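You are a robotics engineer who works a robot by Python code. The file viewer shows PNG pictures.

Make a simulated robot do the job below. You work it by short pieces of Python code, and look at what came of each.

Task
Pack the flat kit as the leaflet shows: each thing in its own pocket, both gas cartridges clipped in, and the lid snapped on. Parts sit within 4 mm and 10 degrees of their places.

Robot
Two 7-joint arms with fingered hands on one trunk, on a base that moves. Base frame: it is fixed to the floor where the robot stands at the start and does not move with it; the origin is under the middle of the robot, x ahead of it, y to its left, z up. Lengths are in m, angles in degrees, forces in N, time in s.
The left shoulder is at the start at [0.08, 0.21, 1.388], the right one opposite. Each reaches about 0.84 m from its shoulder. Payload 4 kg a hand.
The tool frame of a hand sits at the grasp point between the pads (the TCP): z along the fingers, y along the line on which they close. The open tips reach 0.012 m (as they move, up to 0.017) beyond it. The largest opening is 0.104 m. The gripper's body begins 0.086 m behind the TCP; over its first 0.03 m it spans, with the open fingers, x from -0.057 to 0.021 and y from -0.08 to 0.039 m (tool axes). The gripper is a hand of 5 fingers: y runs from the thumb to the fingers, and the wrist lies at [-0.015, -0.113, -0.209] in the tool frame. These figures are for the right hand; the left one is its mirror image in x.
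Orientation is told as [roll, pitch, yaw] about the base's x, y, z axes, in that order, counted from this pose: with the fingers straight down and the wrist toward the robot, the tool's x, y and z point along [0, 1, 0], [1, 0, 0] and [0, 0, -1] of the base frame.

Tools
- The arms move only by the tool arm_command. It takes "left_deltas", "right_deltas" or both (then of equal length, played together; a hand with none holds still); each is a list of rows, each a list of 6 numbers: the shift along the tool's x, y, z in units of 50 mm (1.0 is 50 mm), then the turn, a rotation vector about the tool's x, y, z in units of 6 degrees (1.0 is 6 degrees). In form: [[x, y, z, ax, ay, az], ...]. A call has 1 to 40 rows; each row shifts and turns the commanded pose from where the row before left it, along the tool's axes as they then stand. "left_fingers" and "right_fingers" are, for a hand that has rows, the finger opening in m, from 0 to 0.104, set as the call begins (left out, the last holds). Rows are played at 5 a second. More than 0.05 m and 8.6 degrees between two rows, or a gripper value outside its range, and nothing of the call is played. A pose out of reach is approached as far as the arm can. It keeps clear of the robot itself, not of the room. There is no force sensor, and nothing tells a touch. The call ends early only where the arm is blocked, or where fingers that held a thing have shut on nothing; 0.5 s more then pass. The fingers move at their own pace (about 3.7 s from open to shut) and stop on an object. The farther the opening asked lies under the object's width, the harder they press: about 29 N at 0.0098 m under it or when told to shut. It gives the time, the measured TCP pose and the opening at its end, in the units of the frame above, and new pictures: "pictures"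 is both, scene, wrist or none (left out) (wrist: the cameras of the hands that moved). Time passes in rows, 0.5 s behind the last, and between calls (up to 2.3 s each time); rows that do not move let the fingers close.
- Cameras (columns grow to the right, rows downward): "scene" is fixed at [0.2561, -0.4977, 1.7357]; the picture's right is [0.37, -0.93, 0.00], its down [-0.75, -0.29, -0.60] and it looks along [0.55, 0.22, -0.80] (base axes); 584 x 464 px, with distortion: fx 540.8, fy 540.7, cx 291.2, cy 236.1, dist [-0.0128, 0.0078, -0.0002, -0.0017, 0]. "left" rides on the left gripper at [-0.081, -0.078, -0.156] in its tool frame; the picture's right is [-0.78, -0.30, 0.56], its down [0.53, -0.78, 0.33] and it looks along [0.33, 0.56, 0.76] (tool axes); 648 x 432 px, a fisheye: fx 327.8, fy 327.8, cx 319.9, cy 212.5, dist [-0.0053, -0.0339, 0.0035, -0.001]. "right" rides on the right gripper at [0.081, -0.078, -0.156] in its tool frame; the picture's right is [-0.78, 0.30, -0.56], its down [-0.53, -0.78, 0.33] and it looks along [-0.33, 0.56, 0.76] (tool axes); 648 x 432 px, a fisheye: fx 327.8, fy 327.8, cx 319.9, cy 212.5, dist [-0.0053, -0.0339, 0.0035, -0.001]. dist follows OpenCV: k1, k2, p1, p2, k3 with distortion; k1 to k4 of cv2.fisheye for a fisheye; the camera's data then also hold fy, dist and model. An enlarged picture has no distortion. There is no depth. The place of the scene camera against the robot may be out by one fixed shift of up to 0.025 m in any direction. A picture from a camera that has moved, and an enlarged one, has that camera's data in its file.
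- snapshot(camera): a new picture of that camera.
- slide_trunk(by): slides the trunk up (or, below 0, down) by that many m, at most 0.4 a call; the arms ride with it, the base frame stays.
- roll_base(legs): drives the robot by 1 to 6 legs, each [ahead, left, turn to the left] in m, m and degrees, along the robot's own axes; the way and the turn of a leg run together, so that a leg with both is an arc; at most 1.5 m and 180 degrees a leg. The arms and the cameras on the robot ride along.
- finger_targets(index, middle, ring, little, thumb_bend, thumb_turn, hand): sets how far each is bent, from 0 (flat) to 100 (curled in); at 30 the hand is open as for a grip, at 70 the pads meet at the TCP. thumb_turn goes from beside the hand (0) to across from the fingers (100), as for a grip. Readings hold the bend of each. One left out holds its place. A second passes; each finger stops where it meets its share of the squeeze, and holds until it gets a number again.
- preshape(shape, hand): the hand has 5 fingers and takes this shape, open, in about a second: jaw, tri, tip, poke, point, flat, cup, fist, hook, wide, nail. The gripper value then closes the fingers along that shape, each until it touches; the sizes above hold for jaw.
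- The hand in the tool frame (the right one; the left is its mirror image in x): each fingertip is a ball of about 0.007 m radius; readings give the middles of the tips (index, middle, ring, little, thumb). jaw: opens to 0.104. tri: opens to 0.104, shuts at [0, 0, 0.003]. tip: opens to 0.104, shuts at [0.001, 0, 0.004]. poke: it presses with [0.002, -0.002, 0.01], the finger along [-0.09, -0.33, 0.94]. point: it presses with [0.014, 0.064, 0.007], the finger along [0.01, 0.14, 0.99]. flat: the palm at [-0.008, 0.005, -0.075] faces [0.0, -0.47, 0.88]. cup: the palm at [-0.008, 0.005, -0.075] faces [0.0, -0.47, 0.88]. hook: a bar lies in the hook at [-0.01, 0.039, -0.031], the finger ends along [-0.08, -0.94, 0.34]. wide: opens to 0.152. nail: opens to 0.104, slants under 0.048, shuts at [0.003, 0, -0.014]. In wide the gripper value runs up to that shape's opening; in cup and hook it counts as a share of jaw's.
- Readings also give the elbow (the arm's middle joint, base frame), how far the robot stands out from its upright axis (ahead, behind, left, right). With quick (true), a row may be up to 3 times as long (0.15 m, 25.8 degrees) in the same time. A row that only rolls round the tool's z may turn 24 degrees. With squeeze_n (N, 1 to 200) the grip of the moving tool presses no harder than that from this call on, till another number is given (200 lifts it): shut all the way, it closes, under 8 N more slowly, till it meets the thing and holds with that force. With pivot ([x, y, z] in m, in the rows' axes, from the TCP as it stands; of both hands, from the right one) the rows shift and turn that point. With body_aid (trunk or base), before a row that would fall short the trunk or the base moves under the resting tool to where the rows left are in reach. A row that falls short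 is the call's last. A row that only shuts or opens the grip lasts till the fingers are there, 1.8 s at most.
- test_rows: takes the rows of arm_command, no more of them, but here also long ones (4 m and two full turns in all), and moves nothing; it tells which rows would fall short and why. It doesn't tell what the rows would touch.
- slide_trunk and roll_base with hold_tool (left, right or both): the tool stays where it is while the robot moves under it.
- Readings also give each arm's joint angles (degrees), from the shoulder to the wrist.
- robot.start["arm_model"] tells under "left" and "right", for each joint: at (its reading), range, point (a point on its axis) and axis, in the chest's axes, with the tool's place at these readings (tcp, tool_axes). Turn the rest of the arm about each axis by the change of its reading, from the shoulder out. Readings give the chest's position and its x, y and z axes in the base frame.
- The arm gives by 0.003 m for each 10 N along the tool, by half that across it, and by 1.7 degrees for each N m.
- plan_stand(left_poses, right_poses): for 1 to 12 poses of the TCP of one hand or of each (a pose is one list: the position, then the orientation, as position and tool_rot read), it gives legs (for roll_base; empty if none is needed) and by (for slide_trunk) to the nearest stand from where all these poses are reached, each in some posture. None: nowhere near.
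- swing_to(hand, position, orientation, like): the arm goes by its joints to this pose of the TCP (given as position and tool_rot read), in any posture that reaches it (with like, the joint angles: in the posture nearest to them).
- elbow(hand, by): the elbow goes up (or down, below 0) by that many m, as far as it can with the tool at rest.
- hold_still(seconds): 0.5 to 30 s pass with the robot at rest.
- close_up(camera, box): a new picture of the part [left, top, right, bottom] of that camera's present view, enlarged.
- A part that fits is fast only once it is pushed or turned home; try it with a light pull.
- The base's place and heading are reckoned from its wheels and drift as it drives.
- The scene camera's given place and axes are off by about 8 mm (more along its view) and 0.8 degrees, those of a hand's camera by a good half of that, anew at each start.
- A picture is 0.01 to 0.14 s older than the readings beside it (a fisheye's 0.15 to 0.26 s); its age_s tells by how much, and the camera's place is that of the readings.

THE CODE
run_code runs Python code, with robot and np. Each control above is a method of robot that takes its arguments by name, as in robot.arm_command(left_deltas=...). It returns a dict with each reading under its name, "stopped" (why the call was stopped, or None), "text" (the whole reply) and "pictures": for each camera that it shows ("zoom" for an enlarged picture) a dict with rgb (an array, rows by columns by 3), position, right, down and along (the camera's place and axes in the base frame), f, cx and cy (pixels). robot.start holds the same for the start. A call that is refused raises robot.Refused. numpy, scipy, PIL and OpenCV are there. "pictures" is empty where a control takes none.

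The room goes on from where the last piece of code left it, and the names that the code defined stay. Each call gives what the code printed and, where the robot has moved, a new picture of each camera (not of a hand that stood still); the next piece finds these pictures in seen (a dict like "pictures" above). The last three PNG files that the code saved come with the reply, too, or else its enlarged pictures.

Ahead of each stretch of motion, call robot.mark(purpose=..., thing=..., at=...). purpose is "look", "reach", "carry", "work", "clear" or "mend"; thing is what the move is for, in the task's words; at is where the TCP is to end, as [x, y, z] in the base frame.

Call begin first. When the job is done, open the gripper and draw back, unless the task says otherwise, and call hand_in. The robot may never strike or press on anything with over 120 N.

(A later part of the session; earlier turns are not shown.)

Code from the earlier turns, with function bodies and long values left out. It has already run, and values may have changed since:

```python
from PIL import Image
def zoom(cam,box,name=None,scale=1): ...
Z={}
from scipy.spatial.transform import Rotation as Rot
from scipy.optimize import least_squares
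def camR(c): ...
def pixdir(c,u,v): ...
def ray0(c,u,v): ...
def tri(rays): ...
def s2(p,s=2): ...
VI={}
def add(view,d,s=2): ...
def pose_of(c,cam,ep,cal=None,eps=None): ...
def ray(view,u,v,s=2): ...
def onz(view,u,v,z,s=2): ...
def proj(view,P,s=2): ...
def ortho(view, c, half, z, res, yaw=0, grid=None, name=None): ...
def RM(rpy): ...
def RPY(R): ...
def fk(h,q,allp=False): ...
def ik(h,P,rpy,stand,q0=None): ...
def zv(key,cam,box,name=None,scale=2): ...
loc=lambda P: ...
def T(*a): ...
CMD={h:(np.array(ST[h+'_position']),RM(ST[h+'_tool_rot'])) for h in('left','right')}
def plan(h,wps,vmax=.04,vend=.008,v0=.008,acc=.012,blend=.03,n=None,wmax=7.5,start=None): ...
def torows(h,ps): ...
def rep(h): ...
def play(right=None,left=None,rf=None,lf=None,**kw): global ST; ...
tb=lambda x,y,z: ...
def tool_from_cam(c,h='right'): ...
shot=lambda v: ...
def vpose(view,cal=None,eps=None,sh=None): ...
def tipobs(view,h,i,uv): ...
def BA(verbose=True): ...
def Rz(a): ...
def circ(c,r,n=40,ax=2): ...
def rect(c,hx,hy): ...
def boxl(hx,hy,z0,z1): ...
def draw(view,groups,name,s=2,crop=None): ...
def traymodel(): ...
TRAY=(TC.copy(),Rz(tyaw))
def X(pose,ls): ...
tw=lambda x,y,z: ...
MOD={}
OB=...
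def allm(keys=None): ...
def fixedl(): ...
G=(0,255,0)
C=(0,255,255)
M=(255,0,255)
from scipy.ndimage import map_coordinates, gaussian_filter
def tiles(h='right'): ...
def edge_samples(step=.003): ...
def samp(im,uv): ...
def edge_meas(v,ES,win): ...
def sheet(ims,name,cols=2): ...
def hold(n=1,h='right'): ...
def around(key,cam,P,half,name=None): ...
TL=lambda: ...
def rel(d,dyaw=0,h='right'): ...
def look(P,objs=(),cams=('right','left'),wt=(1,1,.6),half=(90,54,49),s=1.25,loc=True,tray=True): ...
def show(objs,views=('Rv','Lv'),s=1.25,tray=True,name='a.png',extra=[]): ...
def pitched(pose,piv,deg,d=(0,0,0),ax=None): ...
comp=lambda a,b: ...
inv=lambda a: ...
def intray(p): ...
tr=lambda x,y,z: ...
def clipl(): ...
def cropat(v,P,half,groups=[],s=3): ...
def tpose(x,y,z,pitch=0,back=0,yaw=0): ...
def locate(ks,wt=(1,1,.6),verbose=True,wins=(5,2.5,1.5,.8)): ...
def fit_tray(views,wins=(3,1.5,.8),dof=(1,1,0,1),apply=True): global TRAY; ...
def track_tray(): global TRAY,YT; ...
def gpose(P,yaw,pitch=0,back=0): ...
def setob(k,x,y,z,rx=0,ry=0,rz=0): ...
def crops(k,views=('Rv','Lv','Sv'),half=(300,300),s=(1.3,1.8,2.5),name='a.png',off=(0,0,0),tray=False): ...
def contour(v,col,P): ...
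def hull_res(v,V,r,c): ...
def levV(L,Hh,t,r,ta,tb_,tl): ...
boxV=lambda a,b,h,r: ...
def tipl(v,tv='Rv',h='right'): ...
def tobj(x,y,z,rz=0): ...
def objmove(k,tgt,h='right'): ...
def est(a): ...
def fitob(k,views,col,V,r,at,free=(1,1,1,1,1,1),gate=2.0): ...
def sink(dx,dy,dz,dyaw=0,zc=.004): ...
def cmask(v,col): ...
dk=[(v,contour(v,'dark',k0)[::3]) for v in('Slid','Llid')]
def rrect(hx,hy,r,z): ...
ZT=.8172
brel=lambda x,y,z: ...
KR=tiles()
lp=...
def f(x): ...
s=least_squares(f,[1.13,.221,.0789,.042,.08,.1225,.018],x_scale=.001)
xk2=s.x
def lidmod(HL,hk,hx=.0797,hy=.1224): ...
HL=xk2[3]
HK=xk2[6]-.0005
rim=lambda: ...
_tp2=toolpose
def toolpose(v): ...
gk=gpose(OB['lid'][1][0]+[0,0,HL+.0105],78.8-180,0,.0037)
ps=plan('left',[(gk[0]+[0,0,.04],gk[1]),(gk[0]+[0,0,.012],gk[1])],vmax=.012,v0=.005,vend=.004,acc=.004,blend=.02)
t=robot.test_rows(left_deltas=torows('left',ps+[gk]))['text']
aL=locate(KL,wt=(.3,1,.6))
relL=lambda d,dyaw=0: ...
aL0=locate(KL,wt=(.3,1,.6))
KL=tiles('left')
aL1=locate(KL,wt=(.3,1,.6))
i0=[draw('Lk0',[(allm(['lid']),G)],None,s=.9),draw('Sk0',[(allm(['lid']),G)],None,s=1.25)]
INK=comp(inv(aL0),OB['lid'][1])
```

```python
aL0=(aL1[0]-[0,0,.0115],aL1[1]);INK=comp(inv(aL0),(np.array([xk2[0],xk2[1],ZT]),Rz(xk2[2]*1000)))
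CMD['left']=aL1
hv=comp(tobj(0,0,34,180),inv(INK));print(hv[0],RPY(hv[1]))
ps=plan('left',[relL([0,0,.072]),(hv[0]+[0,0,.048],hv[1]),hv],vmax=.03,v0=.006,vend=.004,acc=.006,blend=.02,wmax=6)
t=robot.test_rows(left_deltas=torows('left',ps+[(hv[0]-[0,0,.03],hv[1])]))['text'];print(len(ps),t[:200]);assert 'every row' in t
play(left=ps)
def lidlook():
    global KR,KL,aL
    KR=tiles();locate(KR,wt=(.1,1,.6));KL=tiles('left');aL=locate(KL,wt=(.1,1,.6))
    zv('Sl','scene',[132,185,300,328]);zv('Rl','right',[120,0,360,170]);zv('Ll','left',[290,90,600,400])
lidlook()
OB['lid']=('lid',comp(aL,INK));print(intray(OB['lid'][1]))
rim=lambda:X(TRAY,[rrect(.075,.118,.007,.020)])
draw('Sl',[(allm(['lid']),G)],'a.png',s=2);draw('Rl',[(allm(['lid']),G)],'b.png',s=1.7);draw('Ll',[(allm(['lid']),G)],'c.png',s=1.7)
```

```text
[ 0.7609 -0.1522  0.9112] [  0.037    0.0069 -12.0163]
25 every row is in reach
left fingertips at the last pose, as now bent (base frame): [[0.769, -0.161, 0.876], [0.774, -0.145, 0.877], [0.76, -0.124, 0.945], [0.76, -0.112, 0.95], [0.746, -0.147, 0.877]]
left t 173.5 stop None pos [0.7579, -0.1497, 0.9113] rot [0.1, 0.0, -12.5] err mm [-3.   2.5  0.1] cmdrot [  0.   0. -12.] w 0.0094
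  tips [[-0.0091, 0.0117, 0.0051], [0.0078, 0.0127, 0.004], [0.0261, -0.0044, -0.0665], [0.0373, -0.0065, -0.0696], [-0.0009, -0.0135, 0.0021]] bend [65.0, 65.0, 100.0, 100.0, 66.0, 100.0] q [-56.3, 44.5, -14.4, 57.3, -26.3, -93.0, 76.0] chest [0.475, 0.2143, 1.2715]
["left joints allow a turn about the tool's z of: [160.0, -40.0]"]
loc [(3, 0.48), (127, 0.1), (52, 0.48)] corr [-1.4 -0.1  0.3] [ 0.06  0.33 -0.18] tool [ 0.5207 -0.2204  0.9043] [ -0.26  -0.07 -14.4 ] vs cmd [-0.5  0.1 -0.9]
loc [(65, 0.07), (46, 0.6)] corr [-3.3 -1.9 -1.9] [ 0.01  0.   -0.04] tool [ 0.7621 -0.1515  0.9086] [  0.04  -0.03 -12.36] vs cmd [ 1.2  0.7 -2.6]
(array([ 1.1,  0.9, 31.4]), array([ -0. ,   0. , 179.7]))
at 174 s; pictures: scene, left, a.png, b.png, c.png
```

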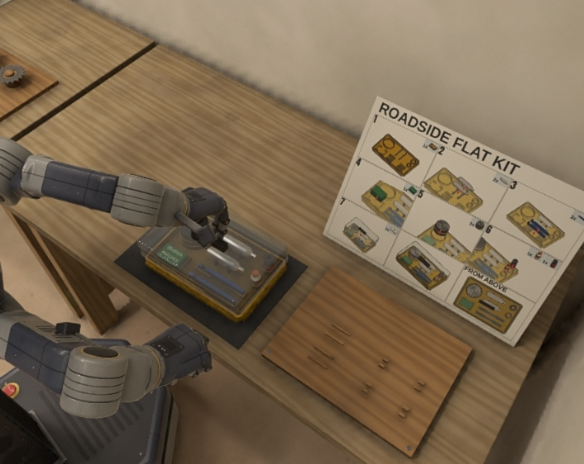

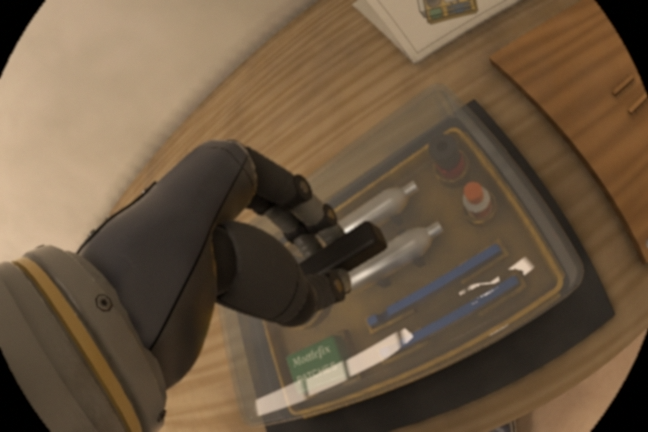

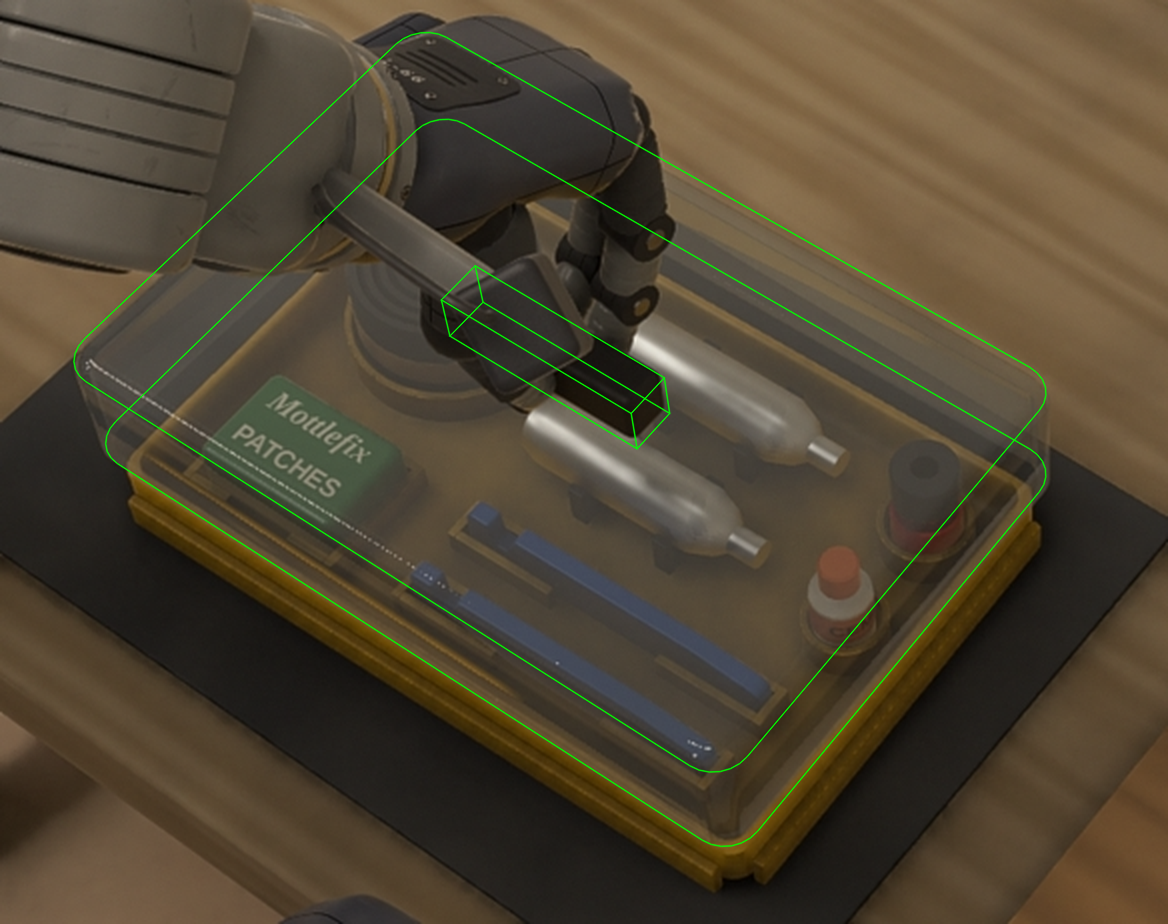

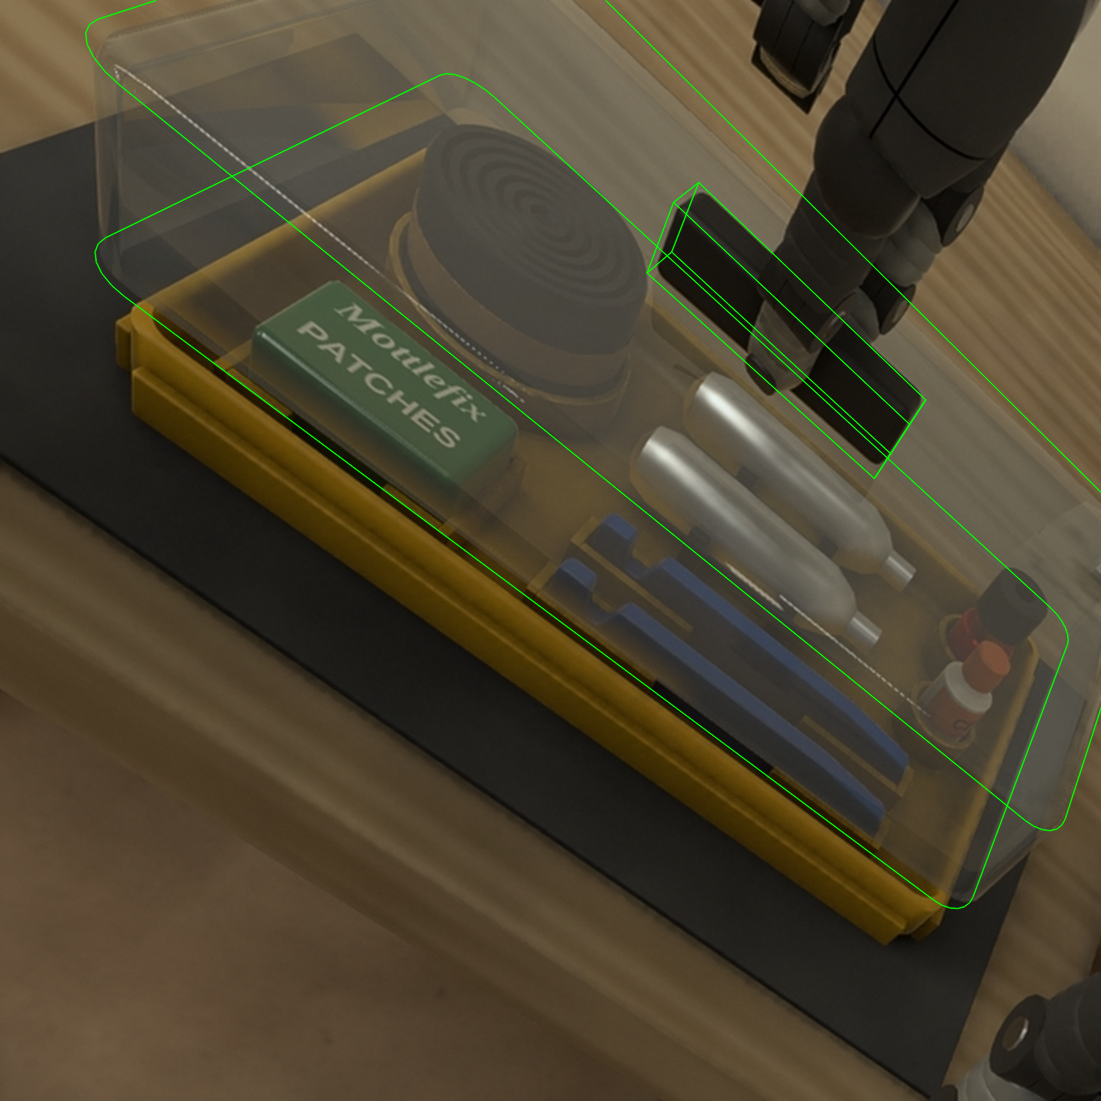

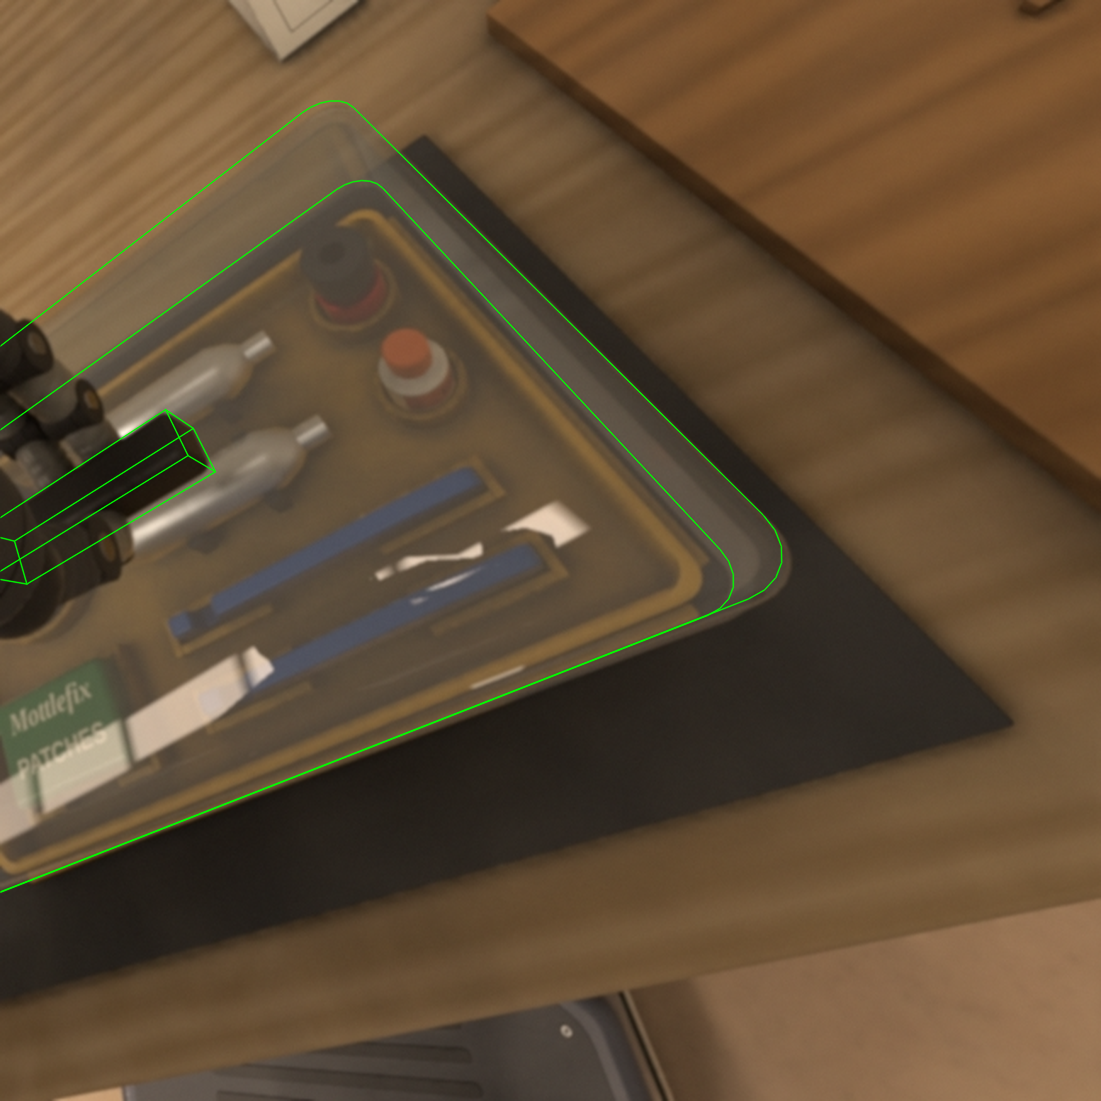

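```python
from scipy.spatial import ConvexHull
def lidV(hx,hy,h): return np.vstack([rrect(hx,hy,.010,0)[:-1],rrect(hx,hy,.010,h-.0015)[:-1],rrect(hx-.0015,hy-.0015,.009,h)[:-1]])
def sil_meas(v,W,win,feat,step=6):
    c=Z[v];im=gaussian_filter(c['rgb'].astype(np.float32),(1,1,0));uv=proj(v,W,1);hv_=ConvexHull(uv).vertices;p,R=vpose(v);out=[];Hh,Wd=im.shape[:2]
    for a,b in zip(hv_,np.roll(hv_,-1)):
        L3=np.linalg.norm(W[b]-W[a]);m=max(1,int(L3/.004));t=uv[b]-uv[a];t/=np.linalg.norm(t);n=np.array([t[1],-t[0]])
        for s in (np.arange(m)+.5)/m:
            P=W[a]+(W[b]-W[a])*s;u=proj(v,P,1)[0]
            if not(10<u[0]<Wd-10 and 10<u[1]<Hh-10): continue
            w3=np.cross(W[b]-W[a],P-p);w3/=np.linalg.norm(w3);sc=abs((proj(v,P+w3*.001,1)[0]-u)@n)
            ss=np.linspace(-win-.7,win+.7,int((2*win+1.4)/.1)+1)
            y=np.mean([samp(im,u+t*k+np.outer(ss*sc,n)) for k in((-3,0,3) if L3>.01 else (0,))],0);F=feat(y);g=-np.gradient(gaussian_filter(F,2));k=7+np.argmax(g[7:-7])
            if k in(7,len(g)-8) or F[k-7]-F[k+7]<4: continue
            out.append((a,b,s,u+n*ss[k]*sc,n/sc))
    return out
def fitlid(views,dims=True,wins=(3,2,1.2)):
    global LD
    for win in wins:
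        p0=OB['lid'][1];W=X(p0,[lidV(*LD)])[0];ms={v:sil_meas(v,W,win,lambda y:y[:,2]-.4*y[:,0]) for v in views};ms={v:[np.array(z) for z in zip(*m)] for v,m in ms.items() if m}
        mk=lambda x:(p0[0]+x[:3]/1000,Rot.from_rotvec(np.radians(x[3:6])).as_matrix()@p0[1])
        def f(x,d=False):
            W=X(mk(x),[lidV(*(LD+x[6:]/1000*dims))])[0];e={v:((proj(v,W[a]+(W[b]-W[a])*s[:,None],1)-U)*N).sum(1) for v,(a,b,s,U,N) in ms.items()}
            return e if d else np.r_[np.concatenate(list(e.values())),x*.1]
        s=least_squares(f,np.zeros(9),loss='cauchy',f_scale=.4);x=s.x;e=f(x,True);OB['lid']=('lid',mk(x));LD=LD+x[6:]/1000*dims
    MOD['lid']=lidmod(LD[2],HK,LD[0],LD[1])
    print('lid',intray(comp(OB['lid'][1],(np.zeros(3),Rz(180)))),LD,{v:(len(a),float(np.median(np.abs(a)).round(2))) for v,a in e.items()})
LD=np.array([.080,.1225,.0426]);L00=OB['lid']
zv('Ll2','left',[200,250,380,430]);zv('Ll3','left',[380,70,600,300]);zv('Rl2','right',[240,0,400,160])
for vs in(['Sl','Ll','Ll2','Ll3','Rl','Rl2'],['Sl','Ll','Ll2','Ll3'],['Sl','Rl','Rl2'],['Sl','Ll','Ll2','Ll3','Rl','Rl2']): OB['lid']=L00;fitlid(vs,dims=len(vs)>4)
sheet([draw(v,[(allm(['lid']),G),(TL()+fixedl(),C)],None,s=1.2) for v in('Ll3','Ll2','Rl','Rl2')],'a.png')
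```

```text
lid (array([-0.2, -0.6, 33.7]), array([-1.3,  1.5, -1.1])) [0.0797 0.1214 0.0391] {'Sl': (122, 0.62), 'Ll': (121, 0.11), 'Ll2': (64, 0.23), 'Ll3': (71, 0.19), 'Rl': (127, 0.14), 'Rl2': (90, 0.16)}
lid (array([-0.2, -0.8, 33.3]), array([-1.,  1., -1.])) [0.0797 0.1214 0.0391] {'Sl': (136, 0.25), 'Ll': (120, 0.13), 'Ll2': (66, 0.25), 'Ll3': (67, 0.17)}
lid (array([-1.1,  0.2, 34.2]), array([-1.1,  1.6, -0.7])) [0.0797 0.1214 0.0391] {'Sl': (122, 0.3), 'Rl': (126, 0.21), 'Rl2': (89, 0.1)}
lid (array([-0.2, -0.6, 33.7]), array([-1.3,  1.5, -1.1])) [0.0797 0.1215 0.0391] {'Sl': (122, 0.67), 'Ll': (120, 0.12), 'Ll2': (61, 0.19), 'Ll3': (71, 0.19), 'Rl': (128, 0.16), 'Rl2': (90, 0.15)}
at 174 s; pictures: a.png
```

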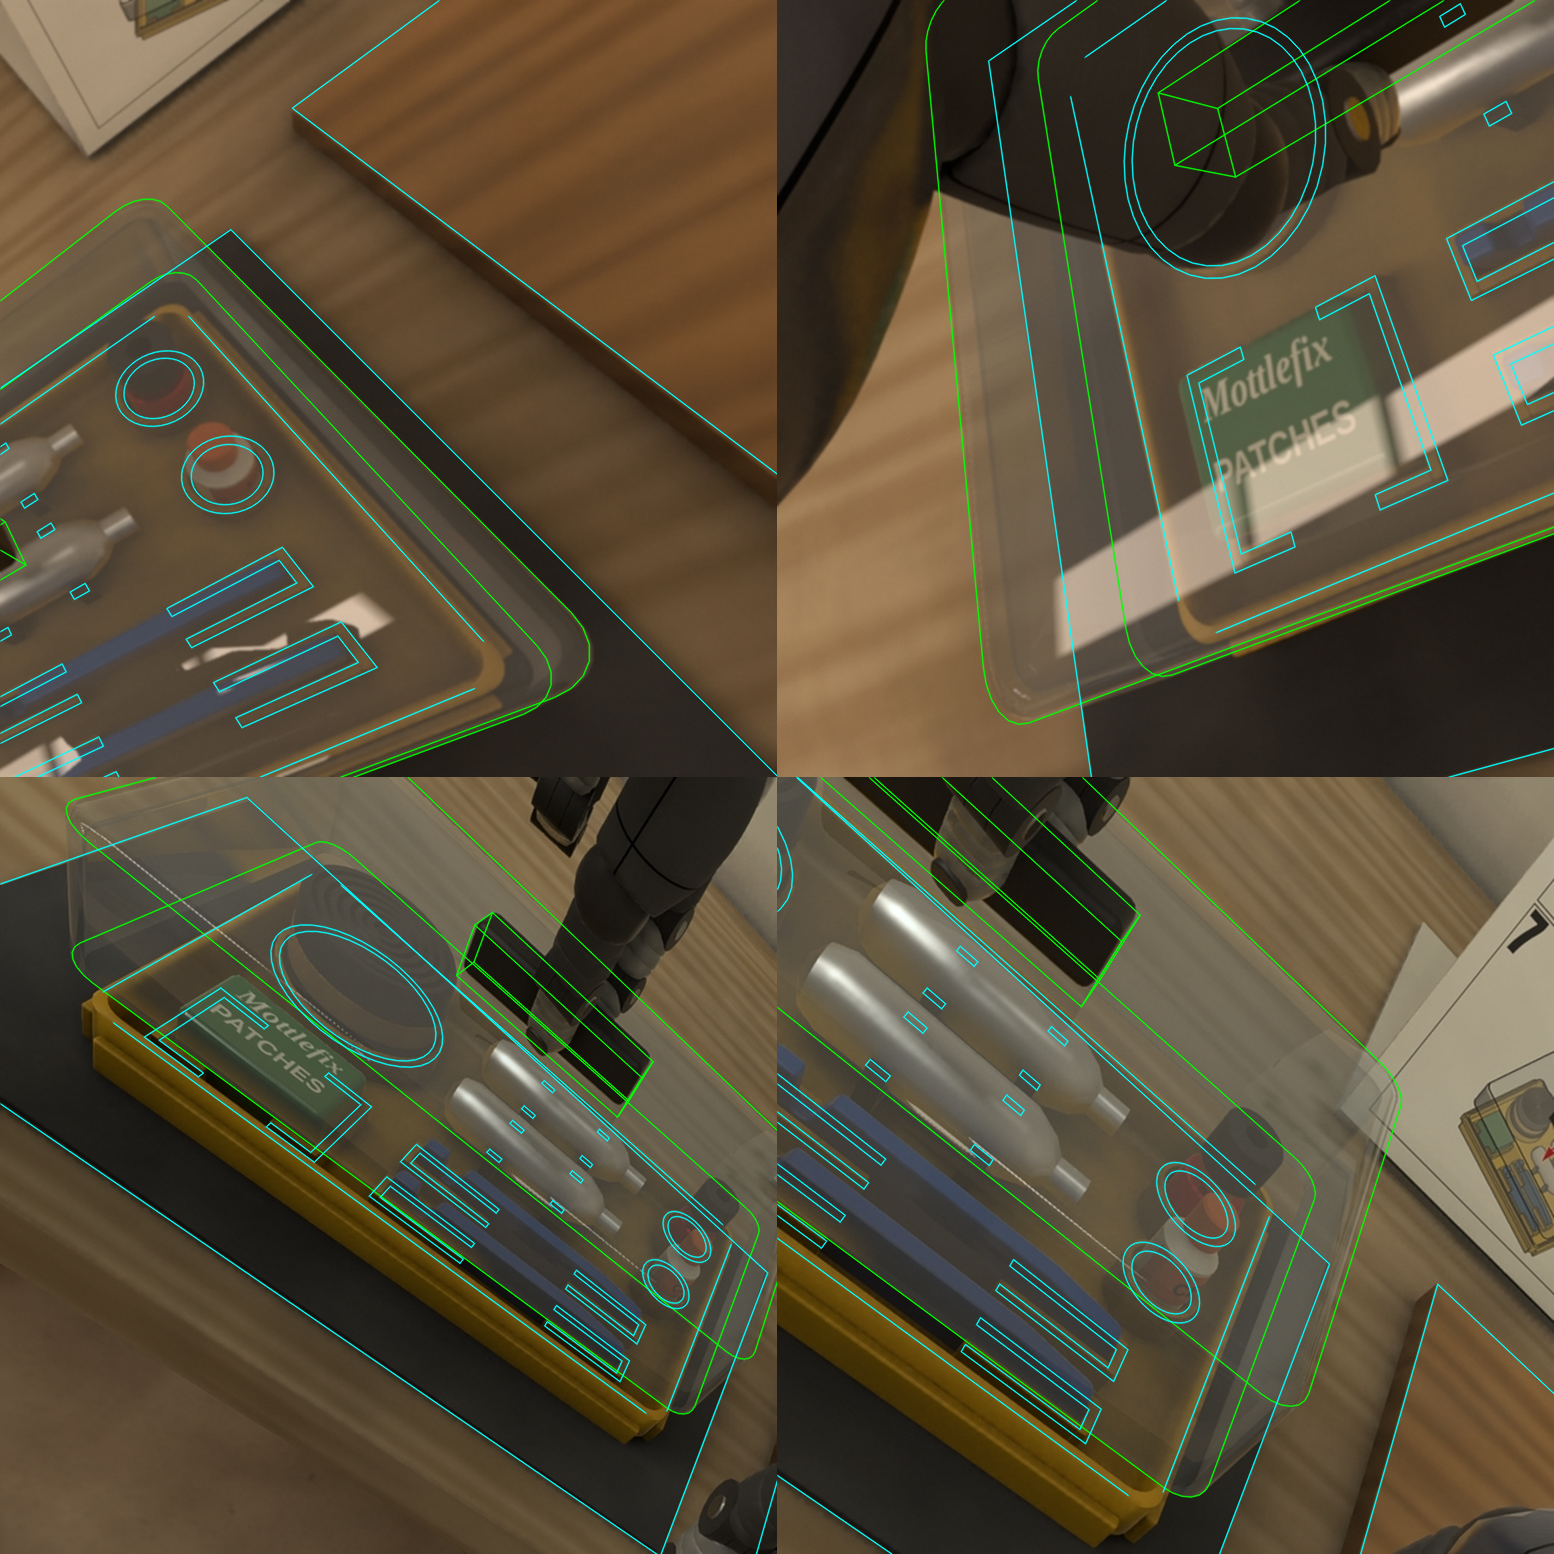

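```python
import inspect
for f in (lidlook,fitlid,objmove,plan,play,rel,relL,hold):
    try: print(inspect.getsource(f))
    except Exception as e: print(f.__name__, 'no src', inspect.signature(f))
print(CMD['left']); print(intray(OB['lid']) if not isinstance(OB['lid'],dict) else OB['lid'].keys())
from PIL import Image
s=robot.snapshot(camera='scene'); Image.fromarray(s['pictures']['scene']['rgb']).save('s.png')
s=robot.snapshot(camera='left'); Image.fromarray(s['pictures']['left']['rgb']).save('l.png')
s=robot.snapshot(camera='right'); Image.fromarray(s['pictures']['right']['rgb']).save('r.png')
print(s['text'])
```

```text
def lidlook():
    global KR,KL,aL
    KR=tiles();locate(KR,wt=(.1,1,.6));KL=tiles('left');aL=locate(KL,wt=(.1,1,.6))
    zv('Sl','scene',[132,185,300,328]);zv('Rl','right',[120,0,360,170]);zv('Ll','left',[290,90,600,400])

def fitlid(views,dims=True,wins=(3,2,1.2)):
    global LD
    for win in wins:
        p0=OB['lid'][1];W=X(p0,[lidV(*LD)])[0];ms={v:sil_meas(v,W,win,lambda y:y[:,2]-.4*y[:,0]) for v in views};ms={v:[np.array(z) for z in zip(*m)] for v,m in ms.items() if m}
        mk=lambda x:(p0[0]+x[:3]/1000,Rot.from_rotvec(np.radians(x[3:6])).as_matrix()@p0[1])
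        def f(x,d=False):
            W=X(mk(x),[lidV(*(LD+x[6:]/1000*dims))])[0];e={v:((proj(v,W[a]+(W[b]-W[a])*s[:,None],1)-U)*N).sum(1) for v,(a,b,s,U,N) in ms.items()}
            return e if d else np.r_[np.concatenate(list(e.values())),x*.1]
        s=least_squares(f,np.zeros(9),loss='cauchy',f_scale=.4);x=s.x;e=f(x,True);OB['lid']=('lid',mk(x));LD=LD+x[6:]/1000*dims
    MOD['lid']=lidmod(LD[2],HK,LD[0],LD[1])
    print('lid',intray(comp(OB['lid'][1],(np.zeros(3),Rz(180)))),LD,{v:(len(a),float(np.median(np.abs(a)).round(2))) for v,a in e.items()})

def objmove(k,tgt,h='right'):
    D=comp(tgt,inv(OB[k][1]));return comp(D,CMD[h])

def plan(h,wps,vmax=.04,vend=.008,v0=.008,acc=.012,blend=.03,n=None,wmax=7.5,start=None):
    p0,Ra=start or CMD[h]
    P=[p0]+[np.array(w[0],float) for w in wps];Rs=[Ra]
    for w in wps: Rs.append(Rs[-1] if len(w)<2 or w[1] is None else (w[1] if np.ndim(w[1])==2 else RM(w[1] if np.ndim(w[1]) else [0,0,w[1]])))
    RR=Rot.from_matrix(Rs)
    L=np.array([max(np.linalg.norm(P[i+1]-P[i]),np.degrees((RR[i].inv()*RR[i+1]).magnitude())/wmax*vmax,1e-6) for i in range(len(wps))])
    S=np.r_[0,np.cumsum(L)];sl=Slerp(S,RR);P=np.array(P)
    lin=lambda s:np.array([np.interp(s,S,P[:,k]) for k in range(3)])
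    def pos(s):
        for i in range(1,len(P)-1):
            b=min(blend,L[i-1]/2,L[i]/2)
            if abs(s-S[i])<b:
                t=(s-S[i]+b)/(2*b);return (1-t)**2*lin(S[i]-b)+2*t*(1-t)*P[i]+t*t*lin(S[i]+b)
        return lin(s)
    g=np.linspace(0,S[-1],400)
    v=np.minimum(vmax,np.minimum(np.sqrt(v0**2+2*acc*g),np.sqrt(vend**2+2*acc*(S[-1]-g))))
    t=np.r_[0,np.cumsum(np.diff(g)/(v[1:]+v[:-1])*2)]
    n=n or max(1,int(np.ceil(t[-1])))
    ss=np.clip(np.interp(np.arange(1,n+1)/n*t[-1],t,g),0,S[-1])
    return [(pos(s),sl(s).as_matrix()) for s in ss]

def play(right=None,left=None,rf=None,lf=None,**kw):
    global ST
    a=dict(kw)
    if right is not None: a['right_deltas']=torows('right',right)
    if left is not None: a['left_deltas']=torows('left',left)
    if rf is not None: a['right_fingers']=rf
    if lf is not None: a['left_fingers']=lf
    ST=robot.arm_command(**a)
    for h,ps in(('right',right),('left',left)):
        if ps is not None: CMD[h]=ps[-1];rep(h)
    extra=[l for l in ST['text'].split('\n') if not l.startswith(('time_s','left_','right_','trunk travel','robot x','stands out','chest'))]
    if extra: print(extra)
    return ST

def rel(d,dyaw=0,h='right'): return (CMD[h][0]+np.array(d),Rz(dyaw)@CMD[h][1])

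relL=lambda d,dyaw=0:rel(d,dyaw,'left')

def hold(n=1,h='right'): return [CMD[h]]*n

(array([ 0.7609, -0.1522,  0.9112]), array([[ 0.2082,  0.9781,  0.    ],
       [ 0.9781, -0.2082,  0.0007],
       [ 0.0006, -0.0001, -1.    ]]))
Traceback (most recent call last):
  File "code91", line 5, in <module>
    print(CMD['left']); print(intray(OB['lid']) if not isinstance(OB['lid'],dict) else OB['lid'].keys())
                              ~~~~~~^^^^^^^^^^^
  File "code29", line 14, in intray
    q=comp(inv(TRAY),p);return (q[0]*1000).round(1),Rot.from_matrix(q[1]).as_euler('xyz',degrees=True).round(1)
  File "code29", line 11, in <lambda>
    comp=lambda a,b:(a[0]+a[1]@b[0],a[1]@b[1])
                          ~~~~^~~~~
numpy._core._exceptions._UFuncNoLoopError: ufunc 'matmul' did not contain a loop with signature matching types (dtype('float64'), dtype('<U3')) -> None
at 174 s; pictures: none, as the robot has not moved
```

```python
print(intray(comp(OB['lid'][1],(np.zeros(3),Rz(180)))))
tg=objmove('lid',tobj(0,0,23.5,180),'left');print(tg[0],RPY(tg[1]))
robot.mark(purpose='carry',thing='lid',at=[float(x) for x in tg[0]-np.array([0,0,.012])])
play(left=plan('left',[tg],vmax=.005,v0=.004,vend=.003))
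OB['lid']=('lid',tobj(0,0,23.5,180))
lidlook()
zv('Ll2','left',[200,250,380,430]);zv('Ll3','left',[380,70,600,300]);zv('Rl2','right',[240,0,400,160])
fitlid(['Sl','Rl','Ll','Ll2','Ll3','Rl2'],dims=False)
ims=[draw(v,[(allm(['lid']),G),(rim(),M)],None) for v in ['Sl','Rl','Ll','Ll2','Ll3','Rl2']]
sheet(ims,'a.png',3)
```

```text
(array([-0.2, -0.6, 33.7]), array([-1.3,  1.5, -1.1]))
[ 0.7594 -0.1526  0.901 ] [  1.285   -1.5179 -10.9645]
left t 174.4 stop None pos [0.758, -0.1493, 0.9012] rot [1.4, -1.6, -11.5] err mm [-1.4  3.3  0.2] cmdrot [  1.3  -1.5 -11. ] w 0.0097
  tips [[-0.0091, 0.0117, 0.0051], [0.0094, 0.0132, 0.0039], [0.0261, -0.0044, -0.0665], [0.0373, -0.0065, -0.0696], [-0.0009, -0.0135, 0.0021]] bend [65.0, 66.0, 100.0, 100.0, 66.0, 100.0] q [-57.3, 45.1, -15.2, 54.0, -27.7, -92.5, 78.5] chest [0.4749, 0.2142, 1.2715]
["left joints allow a turn about the tool's z of: [160.0, -40.0]"]
loc [(147, 0.08), (46, 0.35)] corr [-0.7  0.5  1.1] [-0.    0.53 -0.2 ] tool [ 0.5209 -0.2201  0.905 ] [ -0.37   0.1  -14.43] vs cmd [-0.3  0.4 -0.2]
loc [(61, 0.06), (47, 0.57)] corr [-3.3 -0.1  1.1] [-0.01  0.01  0.  ] tool [ 0.7622 -0.151   0.9005] [  1.31  -1.64 -11.35] vs cmd [ 2.7  1.6 -0.6]
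lid (array([ 2. ,  1.3, 23.2]), array([ 0.8, -2.4,  0.8])) [0.0797 0.1215 0.0391] {'Sl': (139, 0.28), 'Rl': (67, 0.2), 'Ll': (102, 0.3), 'Ll2': (41, 0.32), 'Ll3': (63, 0.34), 'Rl2': (56, 0.24)}
at 174 s; pictures: scene, left, 922_zoom.png, 923_zoom.png, 924_zoom.png
```

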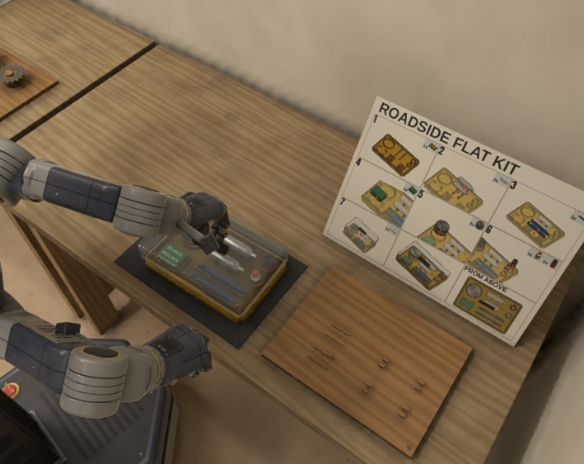

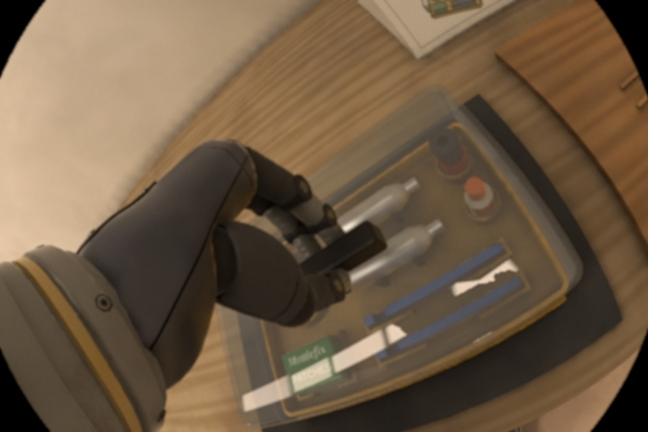

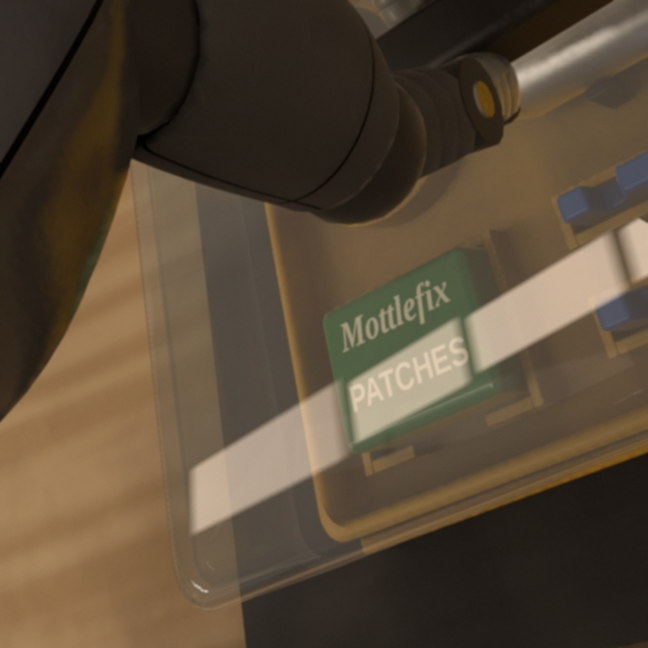

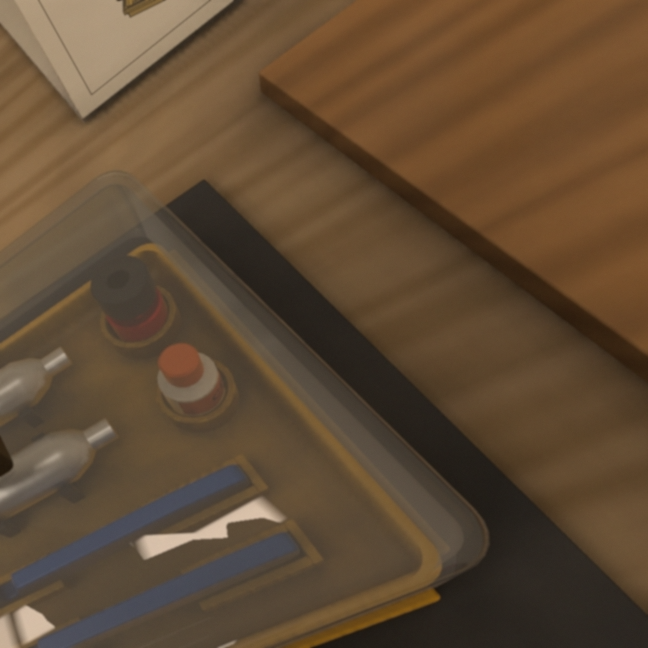

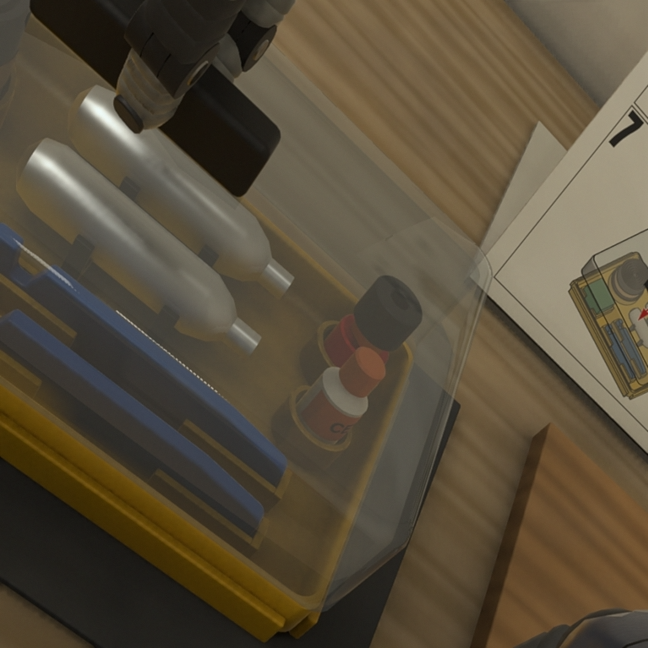

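View a.png

```text
The path a.png is not an absolute path, it should start with `/`. Maybe you meant /a.png?
```

```python
import os;print(os.getcwd())
for i,v in enumerate(['Sl','Rl','Ll']):
    draw(v,[(allm(['lid']),G),(rim(),M)],'o%d.png'%i,s=2)
```

```text
/workdir/runs/start0
at 174 s; pictures: o0.png, o1.png, o2.png
```

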